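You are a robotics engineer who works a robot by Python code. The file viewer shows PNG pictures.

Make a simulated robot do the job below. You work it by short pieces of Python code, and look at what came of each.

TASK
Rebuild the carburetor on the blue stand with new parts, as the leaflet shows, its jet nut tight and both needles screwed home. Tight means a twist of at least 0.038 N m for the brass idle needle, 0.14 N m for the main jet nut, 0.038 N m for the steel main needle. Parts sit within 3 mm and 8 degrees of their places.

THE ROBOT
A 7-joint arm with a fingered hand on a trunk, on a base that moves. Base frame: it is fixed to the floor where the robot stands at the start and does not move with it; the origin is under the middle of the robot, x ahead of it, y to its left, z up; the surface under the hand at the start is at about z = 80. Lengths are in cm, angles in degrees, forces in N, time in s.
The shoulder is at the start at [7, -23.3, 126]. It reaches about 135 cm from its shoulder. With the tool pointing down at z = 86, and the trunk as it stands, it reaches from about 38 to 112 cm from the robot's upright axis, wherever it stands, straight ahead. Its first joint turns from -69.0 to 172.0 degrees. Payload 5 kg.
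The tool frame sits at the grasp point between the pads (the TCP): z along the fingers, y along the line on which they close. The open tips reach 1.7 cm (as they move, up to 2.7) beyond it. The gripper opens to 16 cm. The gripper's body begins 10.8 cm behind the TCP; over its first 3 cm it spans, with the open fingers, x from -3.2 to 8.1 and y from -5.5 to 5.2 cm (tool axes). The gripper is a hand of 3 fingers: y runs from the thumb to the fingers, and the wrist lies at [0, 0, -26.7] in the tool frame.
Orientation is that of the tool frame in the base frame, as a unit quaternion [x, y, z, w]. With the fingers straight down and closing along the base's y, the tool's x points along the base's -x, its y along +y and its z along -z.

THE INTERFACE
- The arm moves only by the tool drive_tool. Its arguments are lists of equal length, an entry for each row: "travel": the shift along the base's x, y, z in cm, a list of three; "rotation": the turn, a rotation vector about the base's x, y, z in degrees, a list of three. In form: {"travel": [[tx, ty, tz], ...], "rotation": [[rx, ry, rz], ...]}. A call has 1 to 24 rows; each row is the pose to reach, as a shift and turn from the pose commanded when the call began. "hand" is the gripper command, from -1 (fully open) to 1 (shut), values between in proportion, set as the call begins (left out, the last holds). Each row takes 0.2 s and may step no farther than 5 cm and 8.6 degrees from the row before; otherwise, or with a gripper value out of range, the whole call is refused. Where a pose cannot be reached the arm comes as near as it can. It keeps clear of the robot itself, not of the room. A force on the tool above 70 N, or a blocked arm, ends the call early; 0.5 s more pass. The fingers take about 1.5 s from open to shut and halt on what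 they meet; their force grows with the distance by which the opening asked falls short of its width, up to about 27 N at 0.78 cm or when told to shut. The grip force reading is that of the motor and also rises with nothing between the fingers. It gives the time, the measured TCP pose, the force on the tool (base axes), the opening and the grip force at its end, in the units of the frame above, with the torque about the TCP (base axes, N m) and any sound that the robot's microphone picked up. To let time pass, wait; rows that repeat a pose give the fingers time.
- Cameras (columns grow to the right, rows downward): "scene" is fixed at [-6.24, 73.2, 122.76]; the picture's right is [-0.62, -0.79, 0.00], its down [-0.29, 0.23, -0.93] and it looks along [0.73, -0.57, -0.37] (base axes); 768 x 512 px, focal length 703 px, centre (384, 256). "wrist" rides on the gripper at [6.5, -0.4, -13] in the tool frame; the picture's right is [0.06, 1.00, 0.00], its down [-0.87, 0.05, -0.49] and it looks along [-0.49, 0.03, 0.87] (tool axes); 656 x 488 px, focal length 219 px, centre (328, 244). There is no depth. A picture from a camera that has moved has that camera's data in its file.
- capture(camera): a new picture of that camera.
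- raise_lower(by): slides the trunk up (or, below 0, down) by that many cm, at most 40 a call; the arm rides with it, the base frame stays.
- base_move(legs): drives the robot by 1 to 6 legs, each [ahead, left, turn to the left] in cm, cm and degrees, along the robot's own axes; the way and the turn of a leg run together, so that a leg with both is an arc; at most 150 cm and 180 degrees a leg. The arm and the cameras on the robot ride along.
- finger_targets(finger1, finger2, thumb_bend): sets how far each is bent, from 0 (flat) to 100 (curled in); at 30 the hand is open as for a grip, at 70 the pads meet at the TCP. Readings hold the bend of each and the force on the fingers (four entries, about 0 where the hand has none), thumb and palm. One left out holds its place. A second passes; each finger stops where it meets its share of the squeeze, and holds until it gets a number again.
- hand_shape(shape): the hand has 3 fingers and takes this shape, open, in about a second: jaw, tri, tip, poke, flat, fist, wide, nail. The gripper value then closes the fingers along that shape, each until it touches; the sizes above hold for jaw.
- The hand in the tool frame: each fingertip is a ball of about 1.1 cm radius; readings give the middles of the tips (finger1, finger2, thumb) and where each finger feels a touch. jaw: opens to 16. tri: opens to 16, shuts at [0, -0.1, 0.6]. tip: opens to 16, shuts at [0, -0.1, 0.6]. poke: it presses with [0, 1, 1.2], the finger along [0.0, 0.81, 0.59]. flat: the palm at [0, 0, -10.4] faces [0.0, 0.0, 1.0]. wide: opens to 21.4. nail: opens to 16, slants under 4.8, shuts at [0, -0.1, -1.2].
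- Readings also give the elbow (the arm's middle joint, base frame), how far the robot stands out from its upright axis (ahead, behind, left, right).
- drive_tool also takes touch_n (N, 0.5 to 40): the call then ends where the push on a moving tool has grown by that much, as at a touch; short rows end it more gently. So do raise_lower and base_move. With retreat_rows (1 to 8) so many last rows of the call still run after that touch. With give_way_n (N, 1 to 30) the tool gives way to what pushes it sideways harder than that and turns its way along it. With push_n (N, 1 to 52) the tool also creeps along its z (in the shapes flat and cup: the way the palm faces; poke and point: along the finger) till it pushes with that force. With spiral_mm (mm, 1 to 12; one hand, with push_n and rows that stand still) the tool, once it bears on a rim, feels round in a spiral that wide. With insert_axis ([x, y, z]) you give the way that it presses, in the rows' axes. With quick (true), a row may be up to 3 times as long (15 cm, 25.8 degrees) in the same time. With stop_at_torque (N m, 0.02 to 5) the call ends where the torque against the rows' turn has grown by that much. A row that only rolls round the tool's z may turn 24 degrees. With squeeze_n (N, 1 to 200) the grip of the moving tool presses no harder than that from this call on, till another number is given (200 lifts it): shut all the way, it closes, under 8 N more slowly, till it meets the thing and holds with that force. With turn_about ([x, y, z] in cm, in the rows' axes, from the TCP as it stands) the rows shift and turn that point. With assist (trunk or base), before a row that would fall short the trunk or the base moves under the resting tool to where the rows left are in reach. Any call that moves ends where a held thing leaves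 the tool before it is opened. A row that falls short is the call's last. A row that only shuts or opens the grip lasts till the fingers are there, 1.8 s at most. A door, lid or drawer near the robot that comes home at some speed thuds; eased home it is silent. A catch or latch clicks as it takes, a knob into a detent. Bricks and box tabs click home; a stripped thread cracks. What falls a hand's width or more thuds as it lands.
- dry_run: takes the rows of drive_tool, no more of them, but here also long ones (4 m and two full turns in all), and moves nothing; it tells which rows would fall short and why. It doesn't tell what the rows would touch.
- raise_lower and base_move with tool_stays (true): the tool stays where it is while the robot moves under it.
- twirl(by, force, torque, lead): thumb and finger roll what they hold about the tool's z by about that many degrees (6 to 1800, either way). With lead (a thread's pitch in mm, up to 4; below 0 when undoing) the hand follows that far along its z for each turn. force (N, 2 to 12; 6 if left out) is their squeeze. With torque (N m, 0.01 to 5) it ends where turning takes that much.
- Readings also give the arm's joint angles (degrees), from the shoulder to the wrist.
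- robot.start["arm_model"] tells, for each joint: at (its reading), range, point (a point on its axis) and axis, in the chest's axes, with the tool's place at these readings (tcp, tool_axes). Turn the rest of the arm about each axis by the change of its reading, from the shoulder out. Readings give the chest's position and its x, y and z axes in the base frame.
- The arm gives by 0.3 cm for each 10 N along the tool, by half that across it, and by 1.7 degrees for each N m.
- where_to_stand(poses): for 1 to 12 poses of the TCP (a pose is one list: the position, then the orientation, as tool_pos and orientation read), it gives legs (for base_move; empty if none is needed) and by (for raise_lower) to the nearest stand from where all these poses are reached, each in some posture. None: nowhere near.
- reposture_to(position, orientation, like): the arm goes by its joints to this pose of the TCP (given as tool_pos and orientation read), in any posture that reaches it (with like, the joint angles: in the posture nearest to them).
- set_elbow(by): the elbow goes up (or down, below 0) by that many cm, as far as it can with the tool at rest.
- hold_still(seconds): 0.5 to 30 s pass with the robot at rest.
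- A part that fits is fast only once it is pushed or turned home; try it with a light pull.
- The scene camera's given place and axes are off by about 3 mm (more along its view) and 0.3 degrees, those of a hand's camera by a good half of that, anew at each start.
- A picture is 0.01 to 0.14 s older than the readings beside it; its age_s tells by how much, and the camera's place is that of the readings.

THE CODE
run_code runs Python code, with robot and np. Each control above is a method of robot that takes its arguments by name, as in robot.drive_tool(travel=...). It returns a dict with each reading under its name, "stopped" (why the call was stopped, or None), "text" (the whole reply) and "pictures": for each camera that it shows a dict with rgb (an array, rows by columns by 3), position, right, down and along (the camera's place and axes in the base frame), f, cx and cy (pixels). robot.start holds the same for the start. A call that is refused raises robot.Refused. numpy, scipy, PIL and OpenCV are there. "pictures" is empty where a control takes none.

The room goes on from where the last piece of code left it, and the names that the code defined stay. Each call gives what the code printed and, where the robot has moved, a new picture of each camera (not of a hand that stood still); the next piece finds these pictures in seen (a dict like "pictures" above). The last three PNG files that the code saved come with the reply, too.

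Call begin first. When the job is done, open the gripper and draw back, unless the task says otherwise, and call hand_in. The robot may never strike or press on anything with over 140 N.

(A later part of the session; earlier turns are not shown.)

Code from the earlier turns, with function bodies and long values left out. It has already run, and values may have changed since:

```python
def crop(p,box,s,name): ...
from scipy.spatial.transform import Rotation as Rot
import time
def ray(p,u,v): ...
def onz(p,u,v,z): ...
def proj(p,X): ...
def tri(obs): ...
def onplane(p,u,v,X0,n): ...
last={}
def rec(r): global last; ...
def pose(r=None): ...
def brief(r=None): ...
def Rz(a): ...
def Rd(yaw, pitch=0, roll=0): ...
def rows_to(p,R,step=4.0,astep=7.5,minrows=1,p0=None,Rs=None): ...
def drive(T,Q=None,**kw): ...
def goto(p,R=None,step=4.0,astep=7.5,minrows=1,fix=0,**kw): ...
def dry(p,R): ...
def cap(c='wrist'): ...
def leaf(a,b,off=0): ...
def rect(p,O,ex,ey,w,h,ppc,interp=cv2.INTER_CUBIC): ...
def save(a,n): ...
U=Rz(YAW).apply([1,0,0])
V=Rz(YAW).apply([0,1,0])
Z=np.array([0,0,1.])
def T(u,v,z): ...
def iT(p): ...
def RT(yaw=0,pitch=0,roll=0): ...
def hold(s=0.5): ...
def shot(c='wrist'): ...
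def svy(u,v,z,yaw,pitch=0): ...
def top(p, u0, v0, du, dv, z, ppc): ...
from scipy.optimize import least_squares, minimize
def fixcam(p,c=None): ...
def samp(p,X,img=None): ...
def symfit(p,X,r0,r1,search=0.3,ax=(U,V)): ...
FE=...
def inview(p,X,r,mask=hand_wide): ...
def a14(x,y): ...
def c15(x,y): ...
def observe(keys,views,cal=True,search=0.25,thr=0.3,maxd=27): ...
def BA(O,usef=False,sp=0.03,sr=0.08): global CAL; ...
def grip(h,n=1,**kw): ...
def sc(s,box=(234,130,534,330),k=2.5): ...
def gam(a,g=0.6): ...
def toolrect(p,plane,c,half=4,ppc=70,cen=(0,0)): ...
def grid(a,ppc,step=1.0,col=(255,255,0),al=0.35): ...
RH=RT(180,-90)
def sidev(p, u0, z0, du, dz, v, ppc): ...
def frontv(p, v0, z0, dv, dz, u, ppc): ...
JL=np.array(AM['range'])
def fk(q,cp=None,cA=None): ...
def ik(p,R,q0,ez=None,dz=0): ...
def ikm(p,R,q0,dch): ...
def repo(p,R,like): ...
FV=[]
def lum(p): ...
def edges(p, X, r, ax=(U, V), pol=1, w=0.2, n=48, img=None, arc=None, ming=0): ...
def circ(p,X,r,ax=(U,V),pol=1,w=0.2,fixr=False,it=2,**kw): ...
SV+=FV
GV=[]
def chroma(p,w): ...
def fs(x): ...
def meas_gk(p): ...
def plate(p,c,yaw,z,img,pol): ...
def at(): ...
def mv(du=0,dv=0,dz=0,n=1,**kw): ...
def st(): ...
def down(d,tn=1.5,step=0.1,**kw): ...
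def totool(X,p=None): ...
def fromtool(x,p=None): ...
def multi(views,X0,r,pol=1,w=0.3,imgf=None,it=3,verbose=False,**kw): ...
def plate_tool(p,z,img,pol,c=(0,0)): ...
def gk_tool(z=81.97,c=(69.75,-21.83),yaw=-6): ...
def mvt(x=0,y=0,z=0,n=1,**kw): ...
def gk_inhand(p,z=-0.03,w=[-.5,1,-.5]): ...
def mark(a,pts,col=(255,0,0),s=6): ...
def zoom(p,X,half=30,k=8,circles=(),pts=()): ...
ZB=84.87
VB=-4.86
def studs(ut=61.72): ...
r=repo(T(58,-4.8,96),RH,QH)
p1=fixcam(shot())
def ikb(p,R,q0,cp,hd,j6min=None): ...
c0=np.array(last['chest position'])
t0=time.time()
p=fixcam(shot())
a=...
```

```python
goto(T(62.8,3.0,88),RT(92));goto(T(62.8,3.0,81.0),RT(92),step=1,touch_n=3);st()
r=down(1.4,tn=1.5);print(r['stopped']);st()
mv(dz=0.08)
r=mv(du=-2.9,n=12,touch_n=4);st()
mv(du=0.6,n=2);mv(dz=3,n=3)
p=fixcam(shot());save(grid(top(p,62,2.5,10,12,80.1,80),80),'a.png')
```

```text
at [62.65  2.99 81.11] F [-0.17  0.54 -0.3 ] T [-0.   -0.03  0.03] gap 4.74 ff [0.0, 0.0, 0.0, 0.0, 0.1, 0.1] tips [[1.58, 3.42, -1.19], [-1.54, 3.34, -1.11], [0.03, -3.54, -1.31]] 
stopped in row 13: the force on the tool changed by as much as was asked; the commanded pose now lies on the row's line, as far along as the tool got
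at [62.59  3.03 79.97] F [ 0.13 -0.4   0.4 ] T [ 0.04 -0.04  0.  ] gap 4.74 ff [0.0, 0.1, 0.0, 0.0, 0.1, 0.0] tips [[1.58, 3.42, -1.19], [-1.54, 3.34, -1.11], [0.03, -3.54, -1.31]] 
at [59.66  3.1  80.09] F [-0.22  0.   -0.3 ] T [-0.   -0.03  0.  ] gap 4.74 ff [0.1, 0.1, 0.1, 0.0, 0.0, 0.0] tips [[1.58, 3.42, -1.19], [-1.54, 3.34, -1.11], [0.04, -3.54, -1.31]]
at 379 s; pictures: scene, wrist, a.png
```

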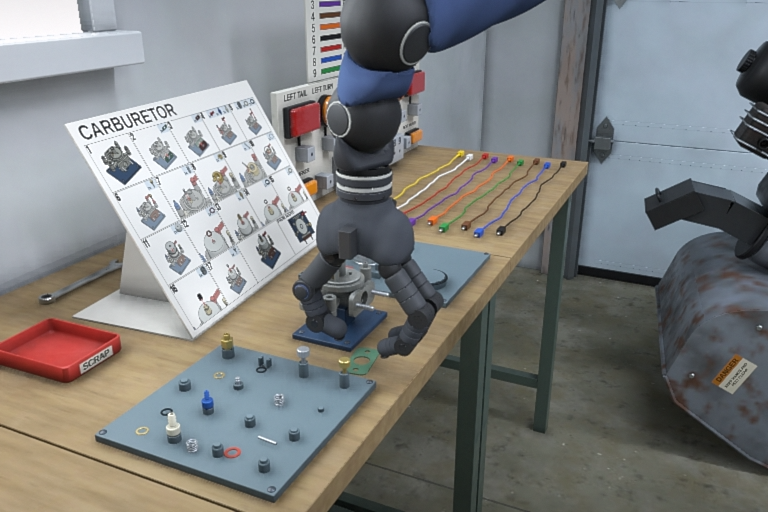

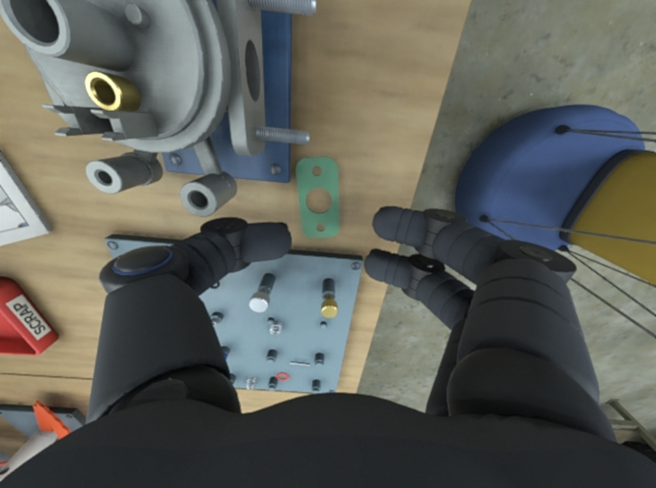

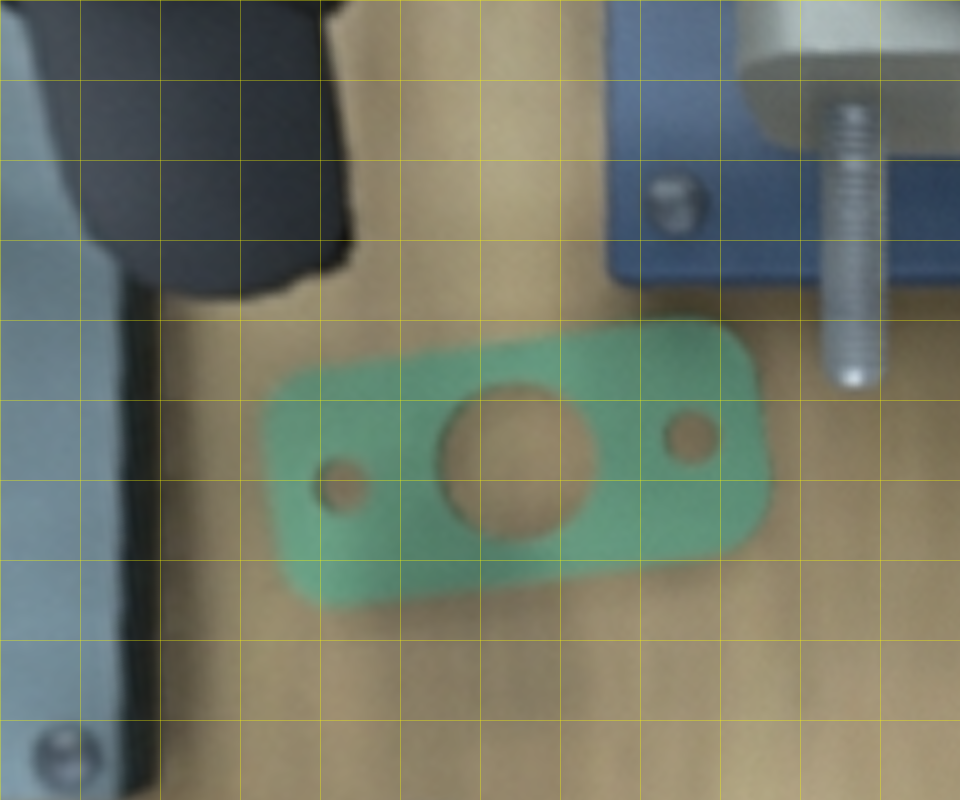

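```python
def press(n=3,tries=4):
    for i in range(tries):
        r=drive([[0,0,0]]*4,push_n=n)
        f=r.get('mean force',r['wrist_force'])[2]
        if f>0.6*n: break
    return r
def nailpick(sq=5,push=3):
    r=down(1.2,tn=1.5);print('touch',at())
    press(push);st()
    r=drive([[0,0,0]]*4,hand=1.0,squeeze_n=sq,push_n=push);hold(0.7);st()
grip(0.56)
goto(T(61.2,2.3,82.5),RT(97.8))
o,t,p=gk_tool(80.15,(61.23,2.05),7.8)
mvt(t[0]-0.2,t[1]+0.1,1.6,n=2)
nailpick()
mv(dz=0.8,n=2);mv(dz=1.2,n=2);st()
```

```text
gasket [61.29  1.93 80.15] 4.386 7.7 tool [ 0.44 -0.07  2.24]
touch [61.25  2.09 79.87]
at [61.11  2.07 79.8 ] F [-0.62  0.22  2.38] T [ 0.06  0.05 -0.02] gap 3.52 ff [1.4, 0.8, 0.1, 0.0, 0.9, 0.0] tips [[1.51, 2.76, -1.17], [-1.5, 2.86, -1.24], [0.02, -2.95, -1.25]] {'touch': [[1.35, 2.13, -0.09], [-1.55, 2.22, -0.05], [0.02, -2.84, -0.17]]}
at [61.08  2.05 79.8 ] F [-1.09 -0.2   3.77] T [-0.01 -0.    0.02] gap 2.19 ff [3.0, 3.2, 0.0, 0.1, 5.0, 0.0] tips [[1.51, 2.05, -1.22], [-1.49, 2.12, -1.21], [0.07, -2.43, -1.3]] {'touch': [[1.39, 1.48, -0.2], [-1.72, 1.53, -0.18], [0.12, -1.85, -0.2]]}
at [61.24  1.96 81.74] F [-0.31  0.72 -0.2 ] T [ 0.    0.   -0.01] gap 2.12 ff [2.0, 2.0, 0.1, 0.1, 4.0, 0.0] tips [[1.46, 2.04, -1.2], [-1.58, 1.92, -1.17], [0.07, -2.43, -1.3]] {'touch': [[1.4, 1.38, -0.2], [-1.61, 1.4, -0.17], [0.09, -1.58, -0.14]]}
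at 389 s; pictures: scene, wrist
```

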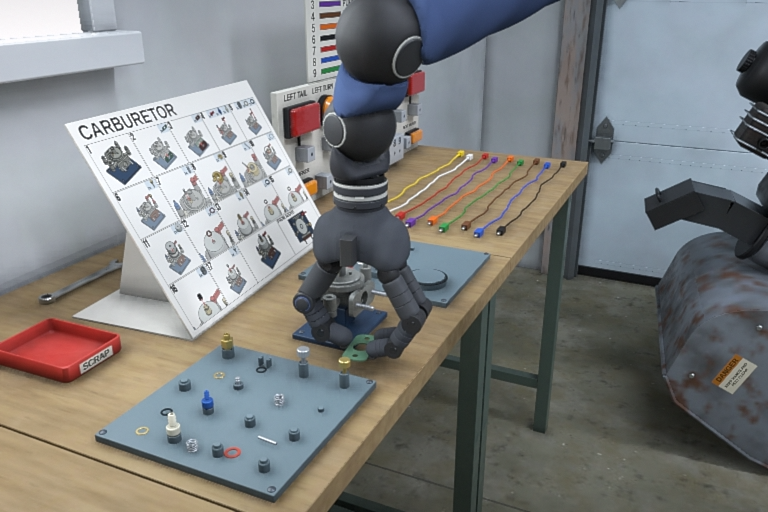

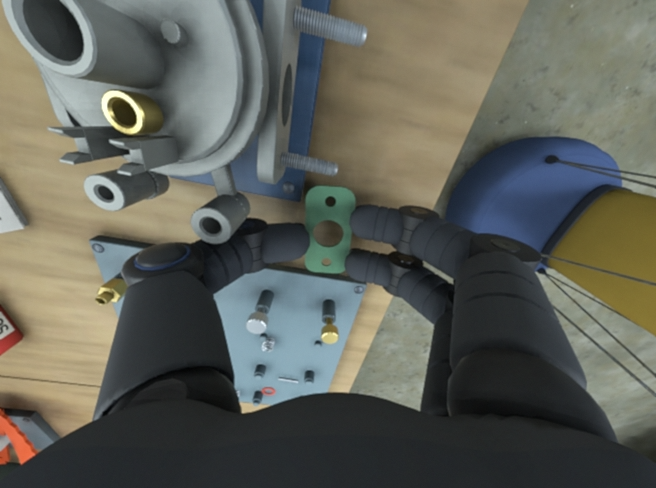

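```python
mv(dz=10,n=8,touch_n=4);p=fixcam(shot())
tp,tR=p['tool'];M=tR.as_matrix()
X,rr,res,n=circ(p,fromtool([0.1,-0.1,-0.2],p),1.0,(M[:,0],M[:,1]),pol=1,w=0.3,img=chroma(p,[-.5,1,-.5]),it=3);off=totool(X,p);print(off,rr)
def place_pose(target,R,off): return np.array(target)-R.apply(off)
Rp=RT(85)
goto(T(62,-10,92),RT(90),step=1.5,astep=3)
goto(place_pose(T(69.8,-21.1,88),Rp,off),Rp,step=1.5,astep=3);goto(place_pose(T(69.8,-21.1,83),Rp,off),Rp,step=1,touch_n=3);st()
r=down(1.6,tn=1.2);print(r['stopped']);st()
grip(0.62,n=2);mv(dz=1,n=2);mv(dz=6)
goto(T(69.8,-21,88),RT(-5));grip(0.26);st()
o,t,p=gk_tool(81.97,(69.8,-21.1),-5)
```

```text
[ 0.07 -0.05 -0.2 ] 0.9803665000322678
at [ 69.7  -21.01  83.  ] F [-0.32 -0.4   0.5 ] T [-0.01 -0.    0.  ] gap 2.03 ff [2.2, 2.1, 0.0, 0.1, 4.2, 0.0] tips [[1.49, 2.13, -1.07], [-1.47, 2.05, -1.1], [0.07, -2.43, -1.3]] {'touch': [[1.56, 1.35, -0.15], [-1.67, 1.34, -0.03], [0.03, -1.61, -0.25]]}
stopped in row 13: the force on the tool changed by as much as was asked; the commanded pose now lies on the row's line, as far along as the tool got
at [ 69.61 -20.94  81.84] F [-0.94 -0.08  0.8 ] T [-0.01  0.03 -0.02] gap 2.13 ff [2.8, 2.7, 0.0, 0.0, 5.1, 0.0] tips [[1.49, 2.13, -1.07], [-1.47, 2.05, -1.1], [0.07, -2.43, -1.3]] {'touch': [[1.51, 1.38, -0.2], [-1.59, 1.42, -0.24], [-0.04, -1.6, -0.21]]}
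at [ 69.76 -21.07  88.09] F [ 0.2  -0.   -0.11] T [-0.02  0.01  0.02] gap 5.91 ff [0.1, 0.0, 0.1, 0.0, 0.0, 0.1] tips [[1.51, 3.98, -0.34], [-1.58, 3.98, -0.24], [0.0, -4.21, -0.41]] 
gasket [ 69.87 -21.12  81.97] 4.401 -4.7 tool [-0.06  0.11  6.14]
at 412 s; pictures: scene, wrist
```

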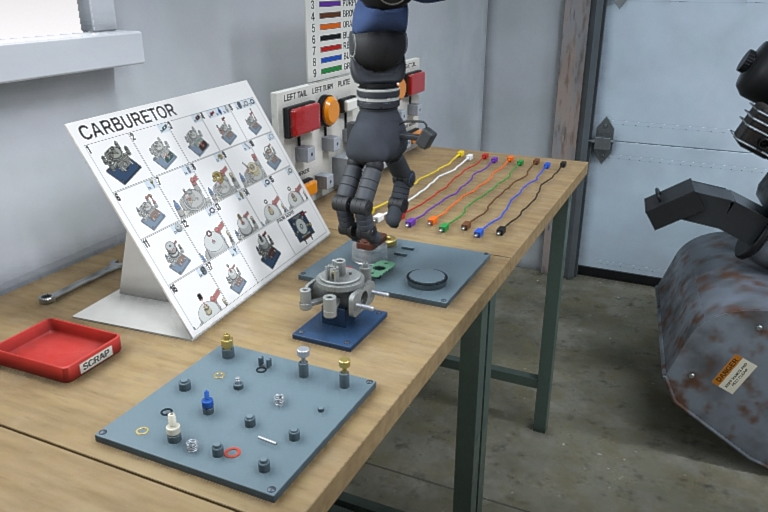

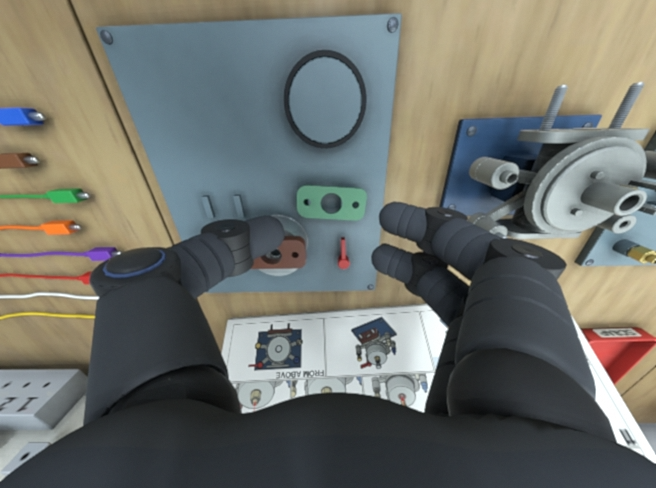

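```python
def trunk(z):
    return rec(robot.raise_lower(by=float(z-last['chest position'][2]),tool_stays=True))
def J(): print('J',last['joint angles'],'chest z',last['chest position'][2],'elbow',iT(last['elbow']),'at',at(),last['stopped'])
mv(dz=6);trunk(99);J()
goto(T(64,-12,93),RT(90));goto(T(59,-4.86,90),RT(180));J()
goto(T(59,-4.86,89),RT(180,-40));J()
trunk(85);J()
t=dry(T(59,-4.86,87),RH);print(t)
```

```text
J [128.8, 24.4, -132.1, 67.0, -84.0, 40.3, 36.6] chest z 98.94 elbow [ 27.26 -32.15 129.8 ] at [ 70.02 -21.06  94.21] None
J [135.0, 23.1, -130.5, 93.5, -68.5, 39.0, -116.9] chest z 98.84 elbow [ 23.68 -30.7  134.39] at [59.04 -4.83 90.21] None
J [135.8, 35.1, -124.8, 121.7, -60.3, -11.9, -98.1] chest z 98.78 elbow [ 19.38 -41.31 131.54] at [58.95 -4.83 89.06] None
J [144.6, 34.9, -121.3, 115.8, -64.4, 1.0, -102.2] chest z 85.23 elbow [ 14.11 -40.78 122.98] at [58.89 -4.89 89.1 ] None
every row is in reach
fingertips at the last pose, as now bent (base frame): [[56.4, 18.8, 88.3], [56.4, 18.8, 85.3], [52.5, 26.0, 86.8]]
at 425 s; pictures: scene, wrist
```

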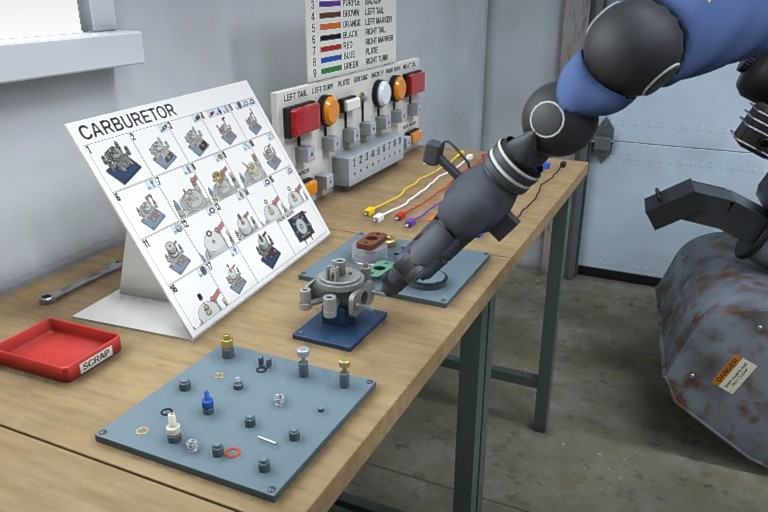

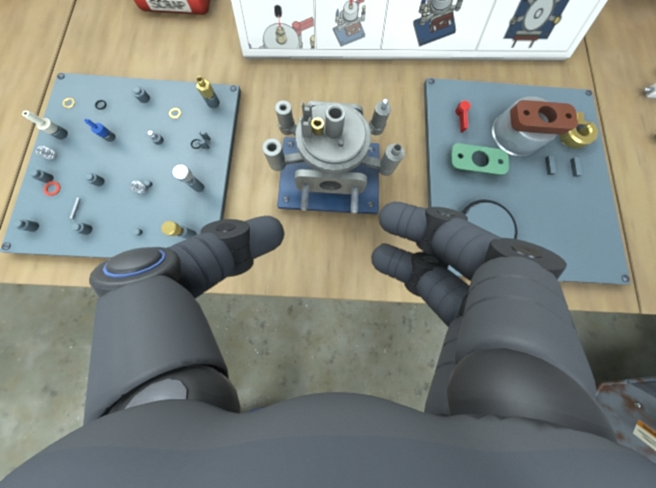

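```python
goto(T(59,-4.86,87),RH,astep=4);J()
goto(T(60.5,-4.86,84.9),RH,step=1,touch_n=3);J();pS=fixcam(shot())
save(zoom(pS,T(62,VB,ZB),70,7,studs()),'a.png')
goto(T(59,-4.86,87),RH);print(dry(T(59,-4.86,89),RT(180,-40)))
goto(T(59,-4.86,89),RT(180,-40));J()
trunk(103);J()
goto(T(59,-4.86,91),RT(180));J()
goto(T(64,-12,93),RT(90));goto(T(69.85,-21.1,90),RT(-5));J()
```

```text
J [134.7, 29.2, -130.6, 135.0, -75.6, -71.8, -68.7] chest z 85.2 elbow [ 22.48 -36.34 118.94] at [59.07 -4.78 86.81] None
J [131.6, 28.6, -130.5, 133.0, -77.3, -73.7, -67.3] chest z 85.11 elbow [ 24.15 -35.93 117.27] at [60.45 -4.97 84.83] None
every row is in reach
fingertips at the last pose, as now bent (base frame): [[57.5, 19.4, 90.2], [55.4, 18.4, 88.2], [52.6, 26.2, 89.4]]
J [141.6, 36.0, -117.2, 115.5, -67.7, -0.4, -103.2] chest z 85.16 elbow [ 15.49 -41.47 121.2 ] at [59.06 -4.66 88.94] None
J [130.6, 35.9, -123.0, 122.5, -61.4, -16.8, -98.2] chest z 102.88 elbow [ 21.96 -41.72 132.16] at [59.03 -4.67 88.96] None
J [128.5, 26.6, -122.7, 93.9, -74.4, 32.7, -118.3] chest z 102.88 elbow [ 26.46 -33.77 133.67] at [59.12 -4.88 91.02] None
J [124.4, 27.8, -130.0, 72.5, -78.9, 34.8, 42.1] chest z 102.86 elbow [ 28.12 -35.03 129.79] at [ 69.82 -21.01  90.03] None
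at 446 s; pictures: scene, wrist, a.png
```

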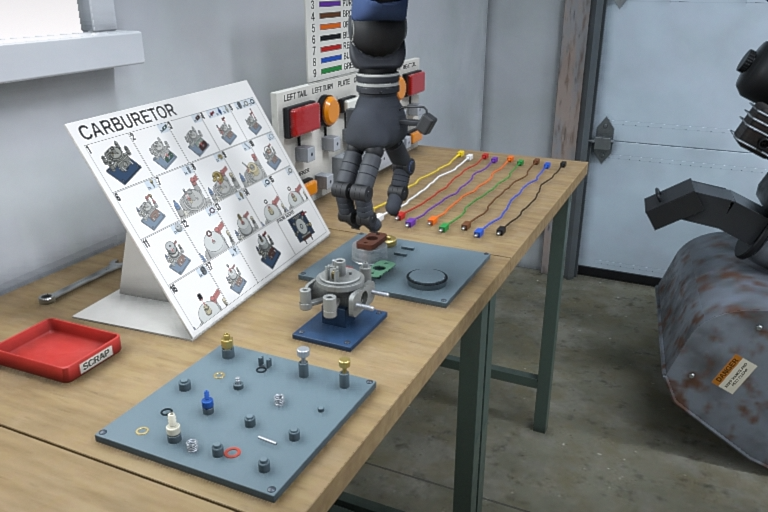

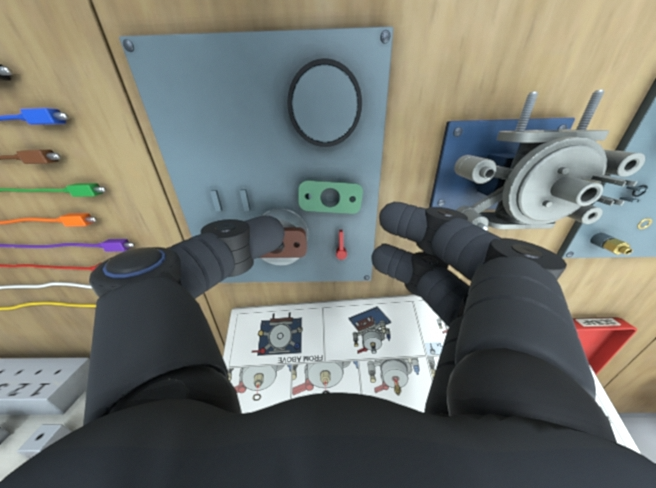

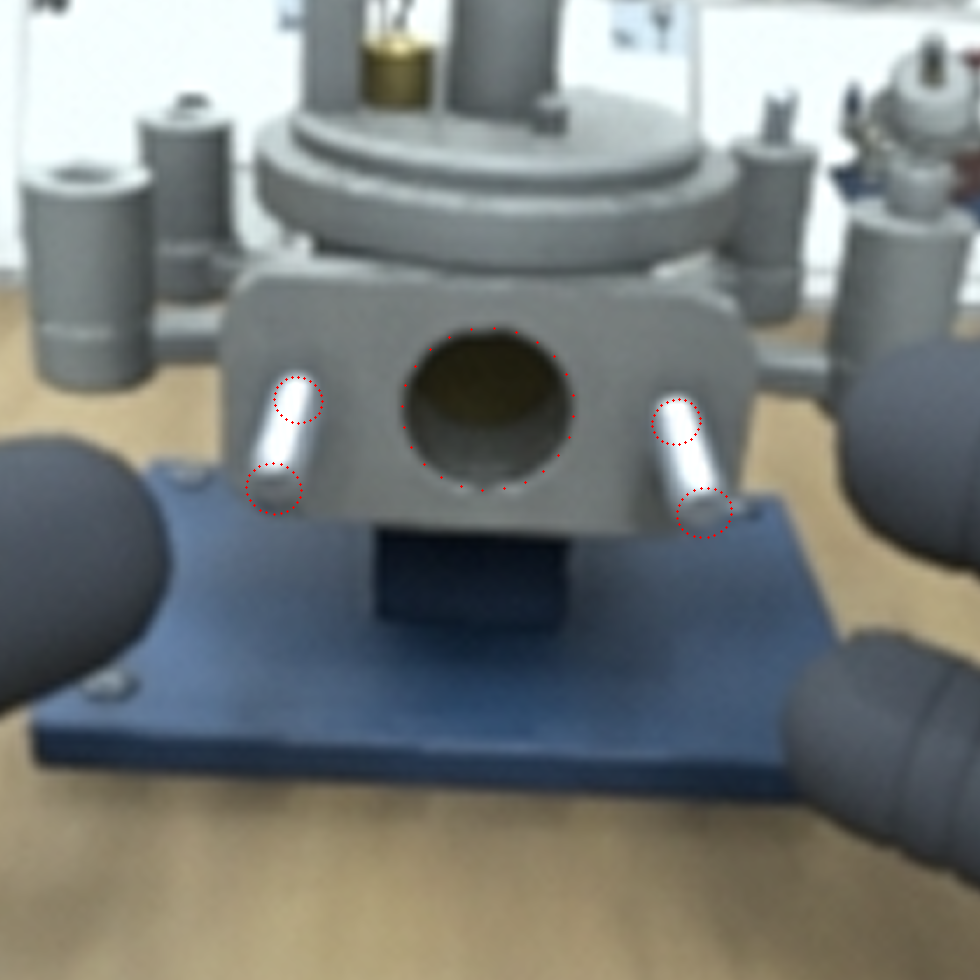

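```python
GC=(69.87,-21.12)
goto(T(*GC,83.5),RT(-4.8))
for i in range(6):
    o,t,p=gk_tool(81.97,GC,-4.8)
    if abs(t[0])<0.07 and abs(t[1]+0.1)<0.08: break
    mvt(t[0],t[1]+0.1,0)
r=down(1.5,tn=1.2,step=0.07);print(r['stopped']);st()
r=grip(1.0,n=3,squeeze_n=6);hold(1.0);st()
for i in range(3):
    mv(dz=0.12);hold(.7);st()
```

```text
gasket [ 69.96 -21.07  81.97] 4.396 -4.9 tool [-0.08  0.22  1.47]
gasket [ 69.79 -20.99  81.97] 4.347 -5.1 tool [ 0.28 -0.04  1.61]
gasket [ 69.74 -21.04  81.97] 4.354 -4.9 tool [-0.14 -0.24  1.51]
gasket [ 69.82 -21.05  81.97] 4.389 -5.0 tool [ 0.02 -0.16  1.55]
None
at [ 69.8  -20.9   82.06] F [-0.04  0.58  0.4 ] T [-0.01  0.    0.  ] gap 5.92 ff [0.4, 0.4, 0.1, 0.0, 0.6, 0.1] tips [[1.51, 3.98, -0.34], [-1.58, 3.98, -0.24], [0.01, -4.13, -0.48]] {'touch': [[1.31, 3.13, -0.04], [-1.47, 3.15, -0.01], [0.06, -3.14, -0.03]]}
at [ 69.8  -20.94  82.08] F [0.09 0.11 2.23] T [-0.04 -0.    0.  ] gap 5.27 ff [1.1, 1.1, 0.0, 0.0, 1.1, 0.0] tips [[1.54, 3.45, -0.88], [-1.57, 3.52, -0.76], [0.03, -3.65, -0.9]] {'touch': [[1.22, 3.0, 0.07], [-1.45, 3.08, -0.08], [0.01, -3.17, -0.05]]}
at [ 69.87 -21.02  82.07] F [-0.16  0.18 -0.35] T [-0.02  0.03  0.01] gap 4.61 ff [4.3, 4.7, 0.0, 0.0, 13.3, 0.0] tips [[1.54, 3.29, -1.03], [-1.52, 3.31, -1.09], [-0.03, -3.43, -1.15]] {'touch': [[1.18, 2.9, -0.13], [-1.27, 2.91, -0.26], [-0.33, -3.0, -0.12]]}
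at [ 69.78 -21.02  82.25] F [ 0.17 -0.05  0.04] T [ 0.02 -0.01 -0.01] gap 4.6 ff [4.3, 4.7, 0.0, 0.0, 13.1, 0.0] tips [[1.54, 3.29, -1.03], [-1.52, 3.31, -1.09], [-0.03, -3.43, -1.15]] {'touch': [[1.19, 2.88, -0.22], [-1.36, 2.92, -0.13], [-0.36, -2.97, -0.09]]}
at [ 69.85 -21.04  82.27] F [ 0.19  0.28 -0.05] T [ 0.01 -0.    0.  ] gap 4.6 ff [4.1, 4.7, 0.1, 0.1, 13.2, 0.0] tips [[1.54, 3.29, -1.03], [-1.52, 3.31, -1.09], [-0.03, -3.43, -1.15]] {'touch': [[1.2, 2.92, -0.2], [-1.27, 2.93, -0.19], [-0.31, -3.02, -0.13]]}
at 461 s; pictures: scene, wrist
```

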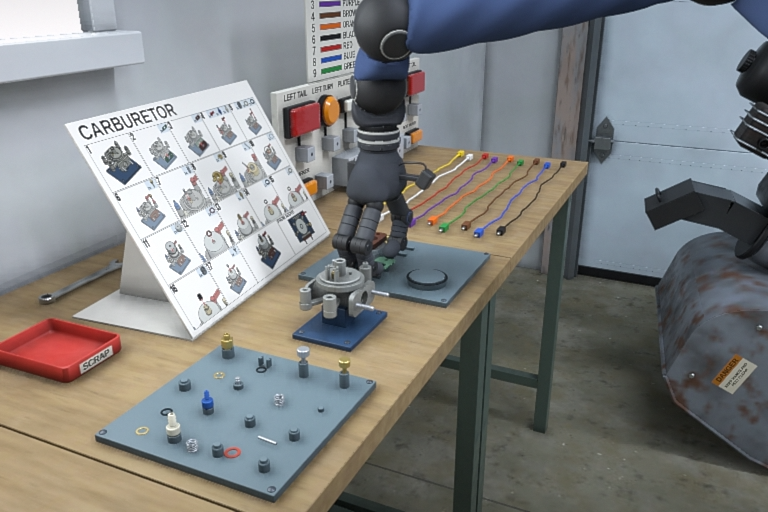

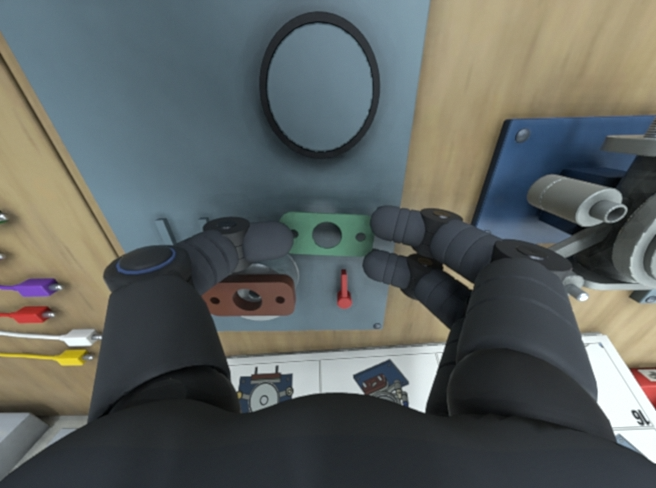

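```python
mv(dz=0.3,n=2)
for i in range(5):
    p=fixcam(shot());gk_inhand(p,-0.2);print(last['finger forces'],last['touch']);hold(4)
save(grid(toolrect(p,'z',-0.2,4,110),110),'a.png')
```

```text
centre [0.009, -0.245, -0.2] 0.976 0.012 hole [0.036, 2.007, -0.2] 0.32 dist 2.253 ang -0.67
[4.2, 4.8, 0.1, 0.0, 13.2, 0.0] [[1.15, 2.85, -0.23], [-1.35, 2.86, -0.16], [-0.32, -3.03, -0.07]]
centre [0.009, -0.244, -0.2] 0.975 0.013 hole [0.049, 1.998, -0.2] 0.314 dist 2.242 ang -1.03
[4.3, 4.6, 0.1, 0.1, 13.1, 0.0] [[1.16, 2.9, -0.23], [-1.35, 2.92, -0.24], [-0.29, -2.96, -0.05]]
centre [0.01, -0.241, -0.2] 0.973 0.014 hole [0.047, 1.998, -0.2] 0.328 dist 2.239 ang -0.97
[4.2, 4.7, 0.0, 0.1, 13.2, 0.1] [[1.22, 2.93, -0.25], [-1.26, 2.92, -0.21], [-0.27, -3.0, -0.03]]
centre [0.013, -0.24, -0.2] 0.973 0.013 hole [0.049, 1.989, -0.2] 0.317 dist 2.23 ang -0.94
[4.2, 4.7, 0.0, 0.0, 13.2, 0.0] [[1.23, 2.9, -0.23], [-1.26, 2.92, -0.2], [-0.26, -3.02, -0.04]]
centre [0.003, -0.243, -0.2] 0.976 0.014 hole [0.052, 1.978, -0.2] 0.321 dist 2.222 ang -1.26
[4.1, 4.7, 0.1, 0.0, 13.2, 0.0] [[1.16, 2.92, -0.28], [-1.29, 2.94, -0.16], [-0.23, -2.94, -0.1]]
at 484 s; pictures: scene, wrist, a.png
```

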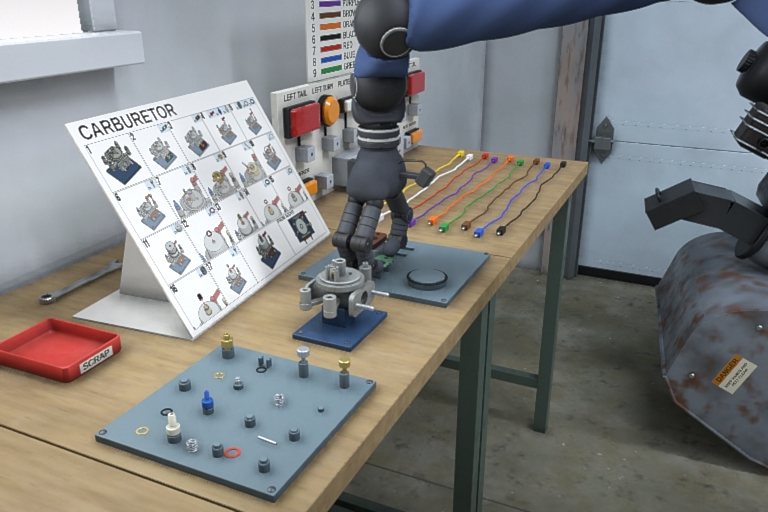

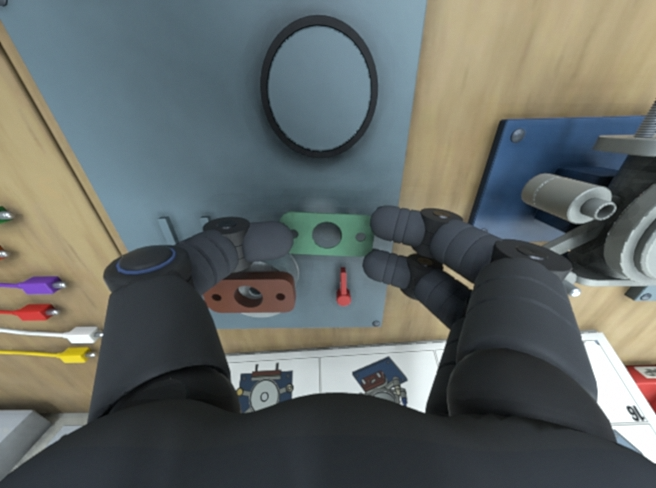

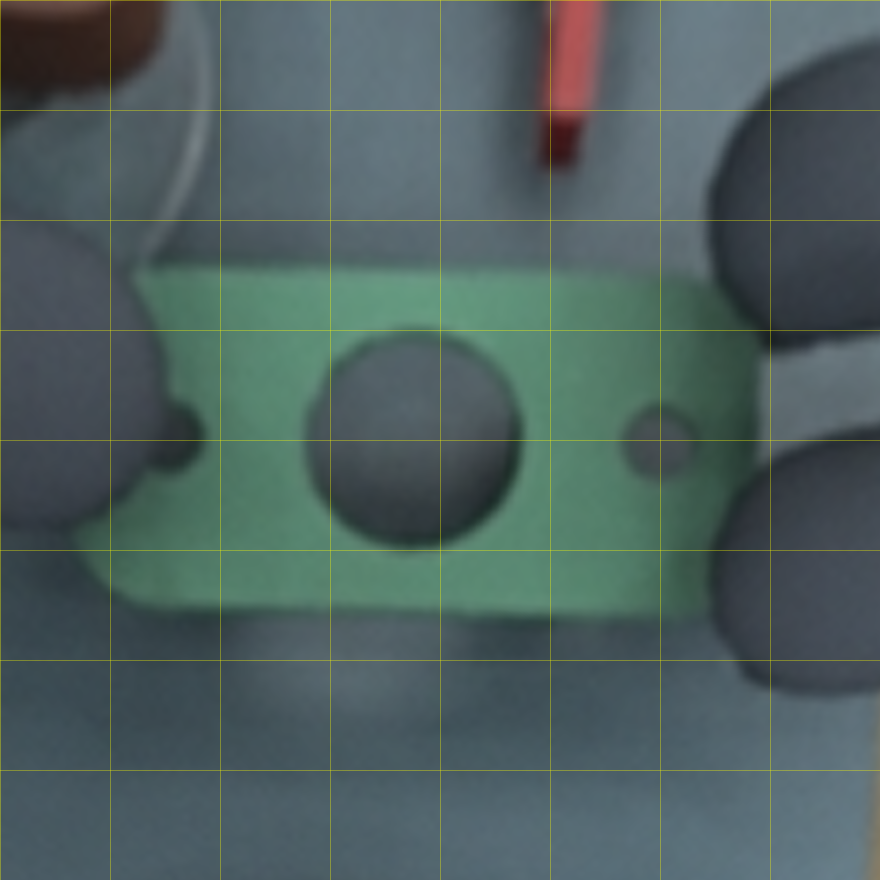

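```python
def held(): 
    f=last['finger forces'];ok=f[4]>1 and not last['stopped']
    print('held' if ok else 'LOST?',f,last['finger_gap'],last['stopped']);return ok
def seq(steps):
    for s in steps:
        s()
        if not held(): return False
    return True
ok=seq([lambda:mv(dz=4,n=6),
 lambda:goto(T(64,-18,89),RT(20),step=0.8,astep=3),
 lambda:goto(T(60.5,-14,92),RT(70),step=0.8,astep=3),
 lambda:goto(T(60,-6,92),RT(130),step=0.8,astep=3),
 lambda:goto(T(59.5,-4.86,89),RT(180),step=0.8,astep=3),
 lambda:goto(T(59.5,-4.86,88),RT(180,-40),step=0.8,astep=2),
 lambda:trunk(85),
 lambda:goto(T(59.5,-4.86,86),RH,step=0.8,astep=2.2)])
J();p=fixcam(shot());gk_inhand(p,-0.25)
```

```text
held [4.2, 4.8, 0.1, 0.0, 13.3, 0.1] 4.6 None
held [4.2, 4.9, 0.0, 0.1, 13.4, 0.0] 4.6 None
held [4.2, 5.1, 0.1, 0.0, 13.7, 0.1] 4.6 None
held [4.4, 5.1, 0.0, 0.0, 13.7, 0.0] 4.6 None
held [4.6, 5.3, 0.0, 0.1, 13.8, 0.1] 4.6 None
held [4.3, 5.2, 0.1, 0.1, 13.4, 0.0] 4.6 None
held [4.1, 5.5, 0.1, 0.0, 13.1, 0.0] 4.6 None
held [3.8, 5.0, 0.0, 0.0, 12.1, 0.0] 4.6 None
J [132.7, 28.2, -129.8, 134.3, -81.2, -72.6, -63.0] chest z 85.06 elbow [ 23.53 -35.41 118.1 ] at [59.37 -4.95 85.96] None
centre [0.036, -0.41, -0.25] 0.934 0.02 hole [0.04, 1.77, -0.25] 0.286 dist 2.18 ang -0.11
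at 513 s; pictures: scene, wrist
```

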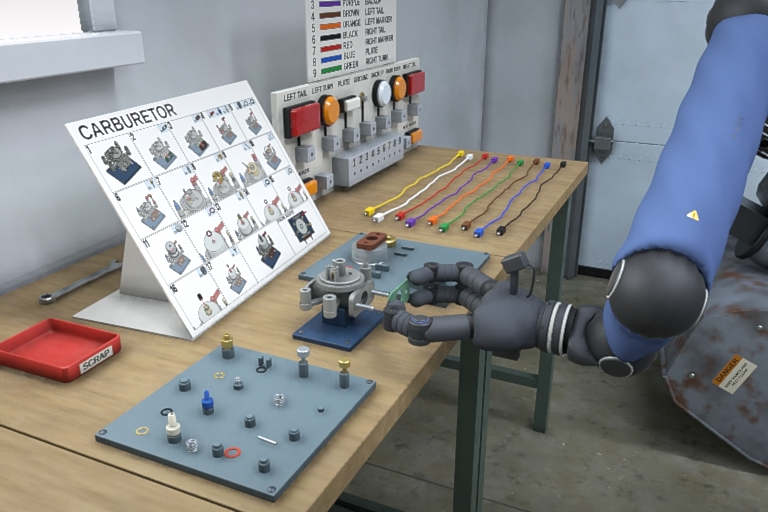

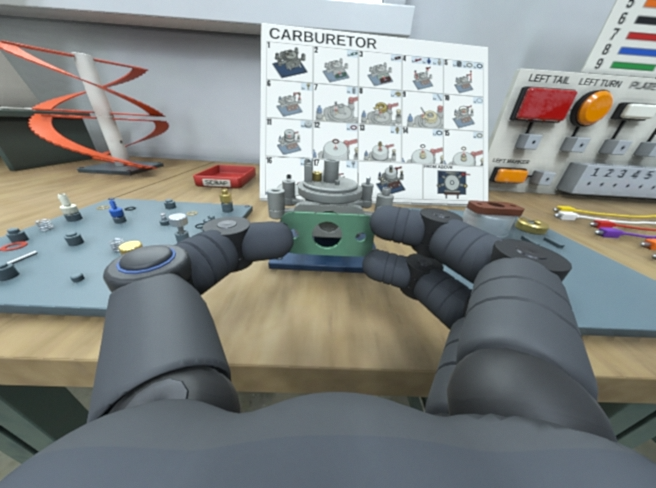

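```python
goto(T(60.9,VB-0.25,ZB),RH,step=0.5,touch_n=2);st()
p=fixcam(shot());gk_inhand(p,-0.25);gk_inhand(p,-0.25,[-1,1,0]);gk_inhand(p,-0.25,[0,1,-1])
M=p['tool'][1].as_matrix();ax=(M[:,0],M[:,1])
cs=[(fromtool([0.01,-0.235+k,-0.25],p),r,ax,(255,255,0)) for k,r in((0,1.0),(2.2,.33),(-2.2,.33))]
save(zoom(p,T(61.5,VB,ZB),65,9,studs()+cs),'a.png')
```

```text
at [60.83 -5.16 84.86] F [ 0.32  0.62 -0.3 ] T [-0.03  0.   -0.05] gap 4.6 ff [3.8, 5.0, 0.0, 0.0, 12.3, 0.1] tips [[1.54, 3.29, -1.03], [-1.52, 3.31, -1.09], [-0.03, -3.43, -1.15]] {'touch': [[1.18, 2.89, 0.0], [-1.34, 2.89, -0.24], [-0.27, -3.01, -0.15]]}
centre [0.03, -0.188, -0.25] 0.925 0.014 hole [0.035, 1.966, -0.25] 0.291 dist 2.154 ang -0.14
centre [0.028, -0.188, -0.25] 0.932 0.014 hole [0.029, 1.947, -0.25] 0.274 dist 2.135 ang -0.03
centre [0.035, -0.189, -0.25] 0.918 0.015 hole [0.025, 1.982, -0.25] 0.304 dist 2.171 ang 0.28
at 515 s; pictures: scene, wrist, a.png
```

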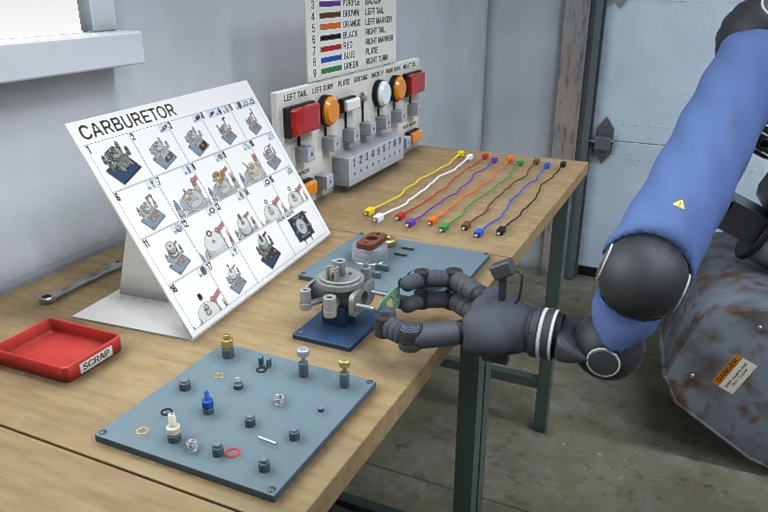

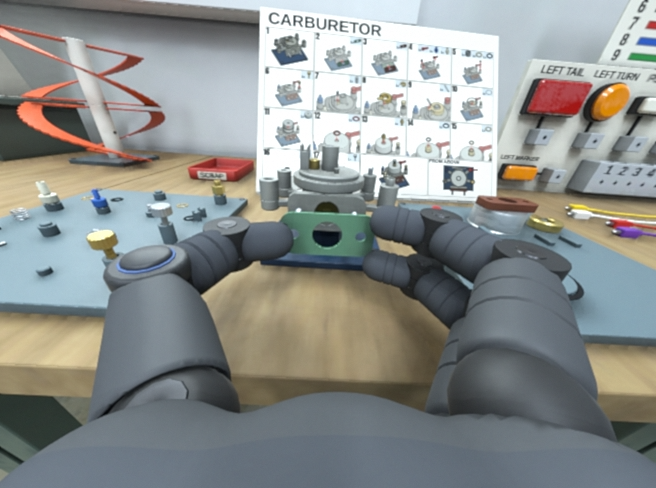

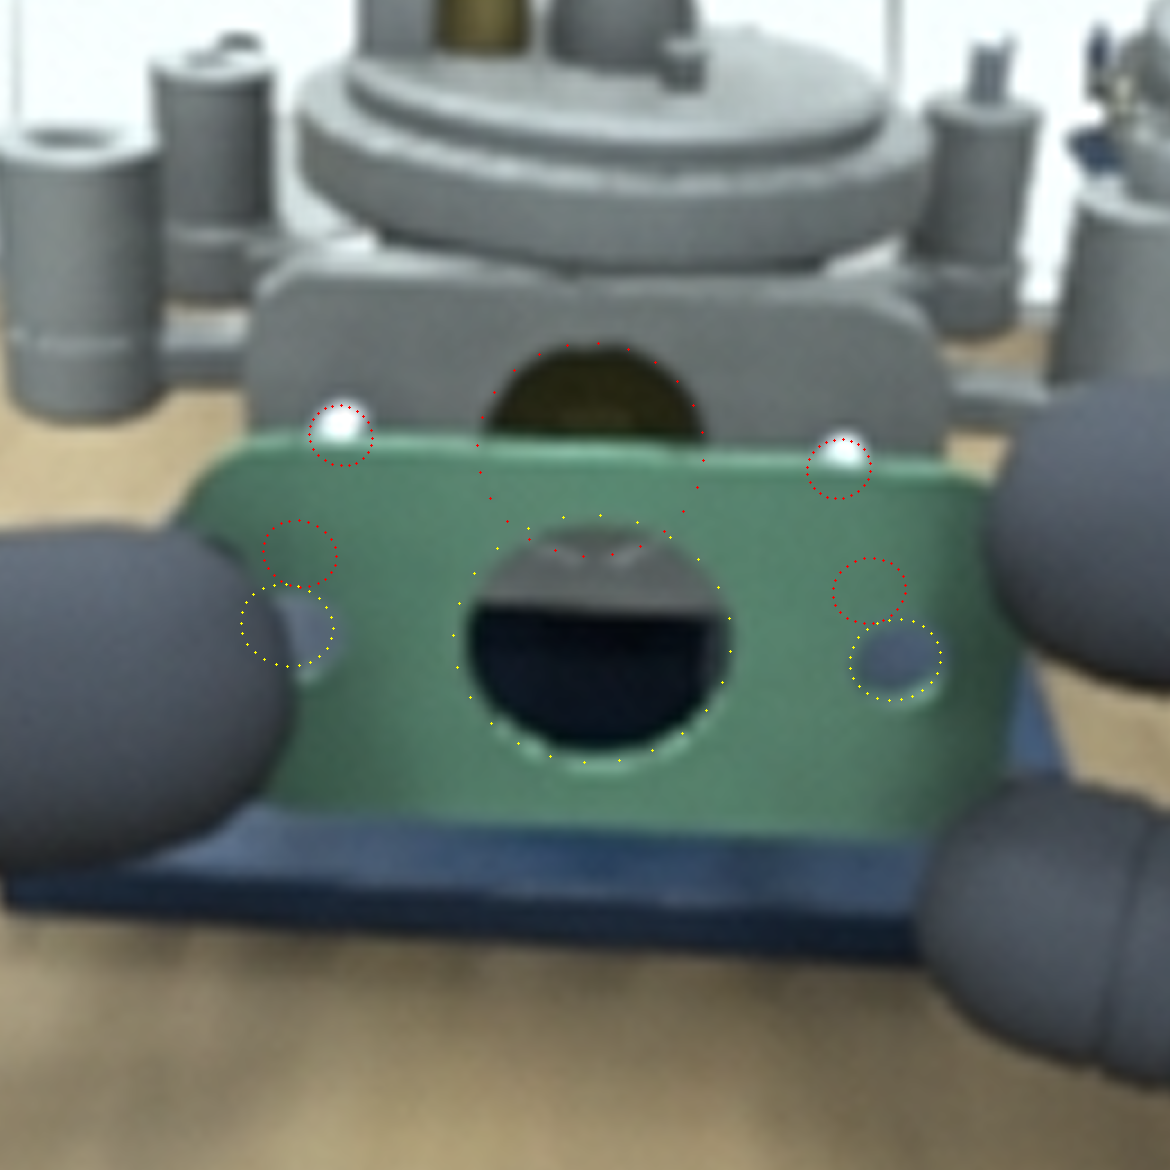

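```python
Ms=[];ts=[]
for q in SV+GV:
    q=q.get('raw',q);tp,tR=q['tool'];Rc=np.stack([q['right'],q['down'],q['along']],1)
    Ms.append(tR.inv()*Rot.from_matrix(Rc));ts.append(tR.inv().apply(q['position']-tp))
MR=Rot.from_quat(np.array([m.as_quat()*np.sign(m.as_quat()[3]) for m in Ms]).mean(0));Mt=np.median(ts,0);print(Mt.round(3).tolist(),np.std(ts,0).round(3).tolist())
def shot(c='wrist',wait=0.5):
    if wait: hold(wait)
    p=dict(cap(c));p['tips']=np.array(last['fingertips'])
    if c=='wrist':
        Rc=Rot.from_matrix(np.stack([p['right'],p['down'],p['along']],1));tR=Rc*MR.inv();p['tool']=(p['position']-tR.apply(Mt),tR)
    else: p['tool']=pose()
    return fixcam(p)
def bore_err(p,arc=[(40,140)]):
    X,rr,res,n=circ(p,T(64.22,VB,ZB),0.98,(V,Z),1,0.25,fixr=True,arc=arc,n=90,it=3)
    return iT(X)-[64.22,VB,ZB],res
print([bore_err(fixcam(q))[0] for q in (pS,FV[2],FV[3])],[bore_err(fixcam(q),None)[0] for q in (pS,FV[2],FV[3])])
GOFF=np.array([-0.06,-0.19,0.0])
def stud_err(p,off):
    e,res=bore_err(p);g=iT(fromtool(off,p))-e
    ang=np.degrees(np.arcsin(p['tool'][1].apply([0,1,0])[2]))
    return g-[61.72,VB,ZB],ang,res
for i in range(8):
    p=shot();d,ang,res=stud_err(p,GOFF);print(d,round(ang,2),round(res,3),last['mean force'])
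    if abs(d[1])<0.05 and abs(d[2])<0.05 and d[0]>-0.45: break
    mv(-0.3-d[0],-d[1],-d[2],n=2,touch_n=2)
save(zoom(p,T(61.7,VB,ZB),65,9,studs()),'a.png')
```

```text
[6.54, -0.408, -13.044] [0.103, 0.078, 0.1]
[array([ 0.  ,  0.01, -0.  ]), array([-0.  , -0.01, -0.06]), array([-0.  , -0.01, -0.  ])] [array([0.  , 0.01, 0.02]), array([ 0.  , -0.01, -0.06]), array([-0.  , -0.01, -0.  ])]
[-0.85 -0.1  -0.14] 0.32 0.007 [-0.44, 0.12, 0.04]
[-0.51  0.1   0.04] 0.31 0.001 [0.3, -0.51, -0.36]
[-0.3   0.02 -0.02] 0.26 0.0 [0.37, 0.41, 0.18]
at 519 s; pictures: scene, wrist, a.png
```

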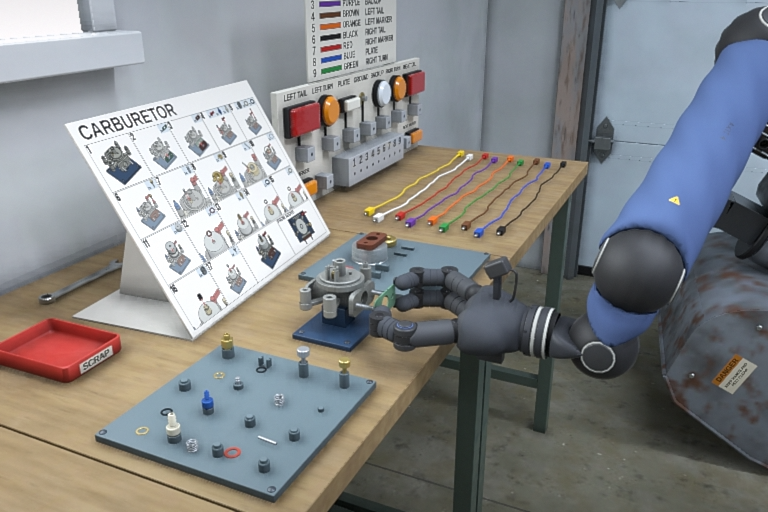

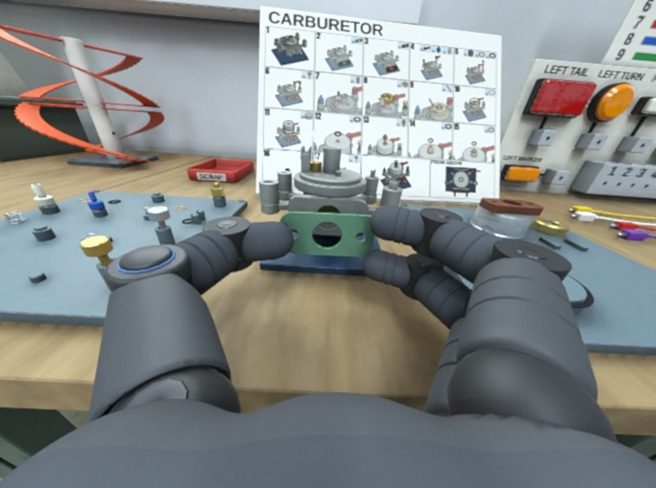

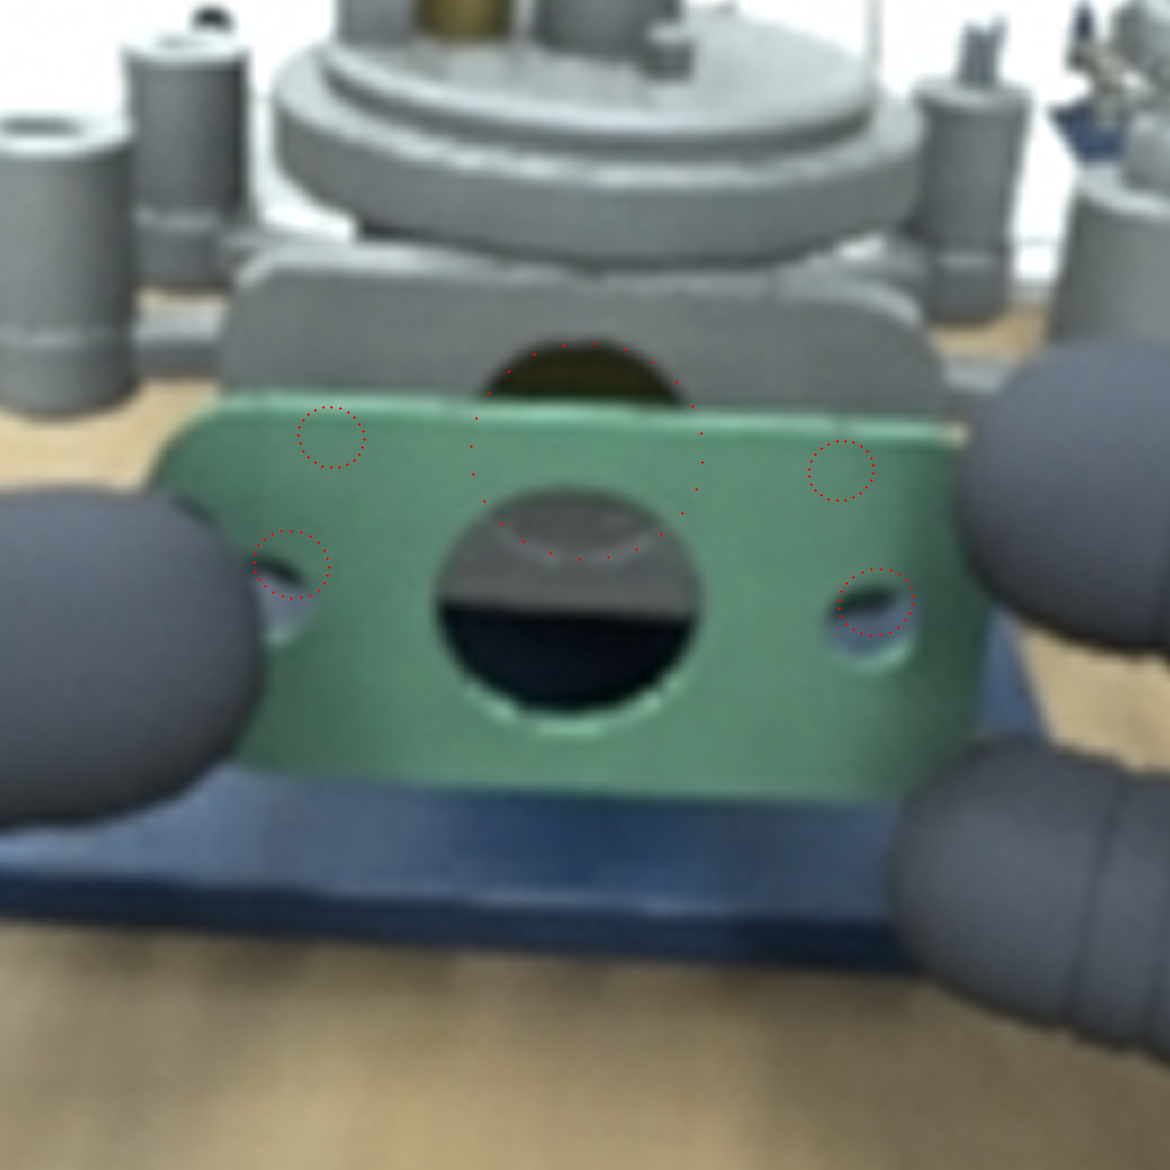

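```python
print((np.array(ts)-Mt).round(2)[::3].tolist())
r=mv(du=0.9,n=12,touch_n=1.5);st()
p=shot();st();print(stud_err(p,GOFF))
save(zoom(p,T(61.7,VB,ZB),65,9,studs()),'a.png')
```

```text
[[0.19, -0.07, 0.06], [-0.04, -0.11, 0.12], [0.13, 0.04, 0.01], [-0.04, -0.1, -0.13], [0.12, -0.05, -0.02], [0.01, 0.05, -0.14], [-0.03, 0.02, 0.06], [-0.05, 0.09, -0.04], [0.04, -0.02, 0.05], [0.1, 0.03, -0.14], [0.03, 0.0, -0.12], [-0.01, 0.08, 0.05]]
stopped: stopped in row 8: the force on the tool changed by as much as was asked; the commanded pose now lies on the row's line, as far along as the tool got
at [61.97 -5.07 84.88] F [-0.04  0.58  0.6 ] T [ 0.01 -0.03  0.02] gap 4.62 ff [3.9, 5.3, 0.1, 0.1, 13.8, 0.1] tips [[1.46, 3.17, -1.09], [-1.59, 3.3, -1.19], [-0.05, -3.49, -1.32]] {'touch': [[1.19, 2.77, -0.05], [-1.26, 2.92, -0.18], [-0.31, -3.07, -0.19]]}
at [61.97 -5.05 84.89] F [0.13 0.45 0.32] T [-0.01  0.03  0.02] gap 4.62 ff [3.7, 5.6, 0.0, 0.0, 13.8, 0.1] tips [[1.46, 3.17, -1.09], [-1.59, 3.3, -1.19], [-0.05, -3.49, -1.32]] {'touch': [[1.21, 2.83, -0.07], [-1.34, 2.96, -0.21], [-0.34, -3.06, -0.22]]}
(array([ 0.23,  0.05, -0.06]), np.float64(0.3368119628660741), np.float64(0.002534788031464156))
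at 522 s; pictures: scene, wrist, a.png
```

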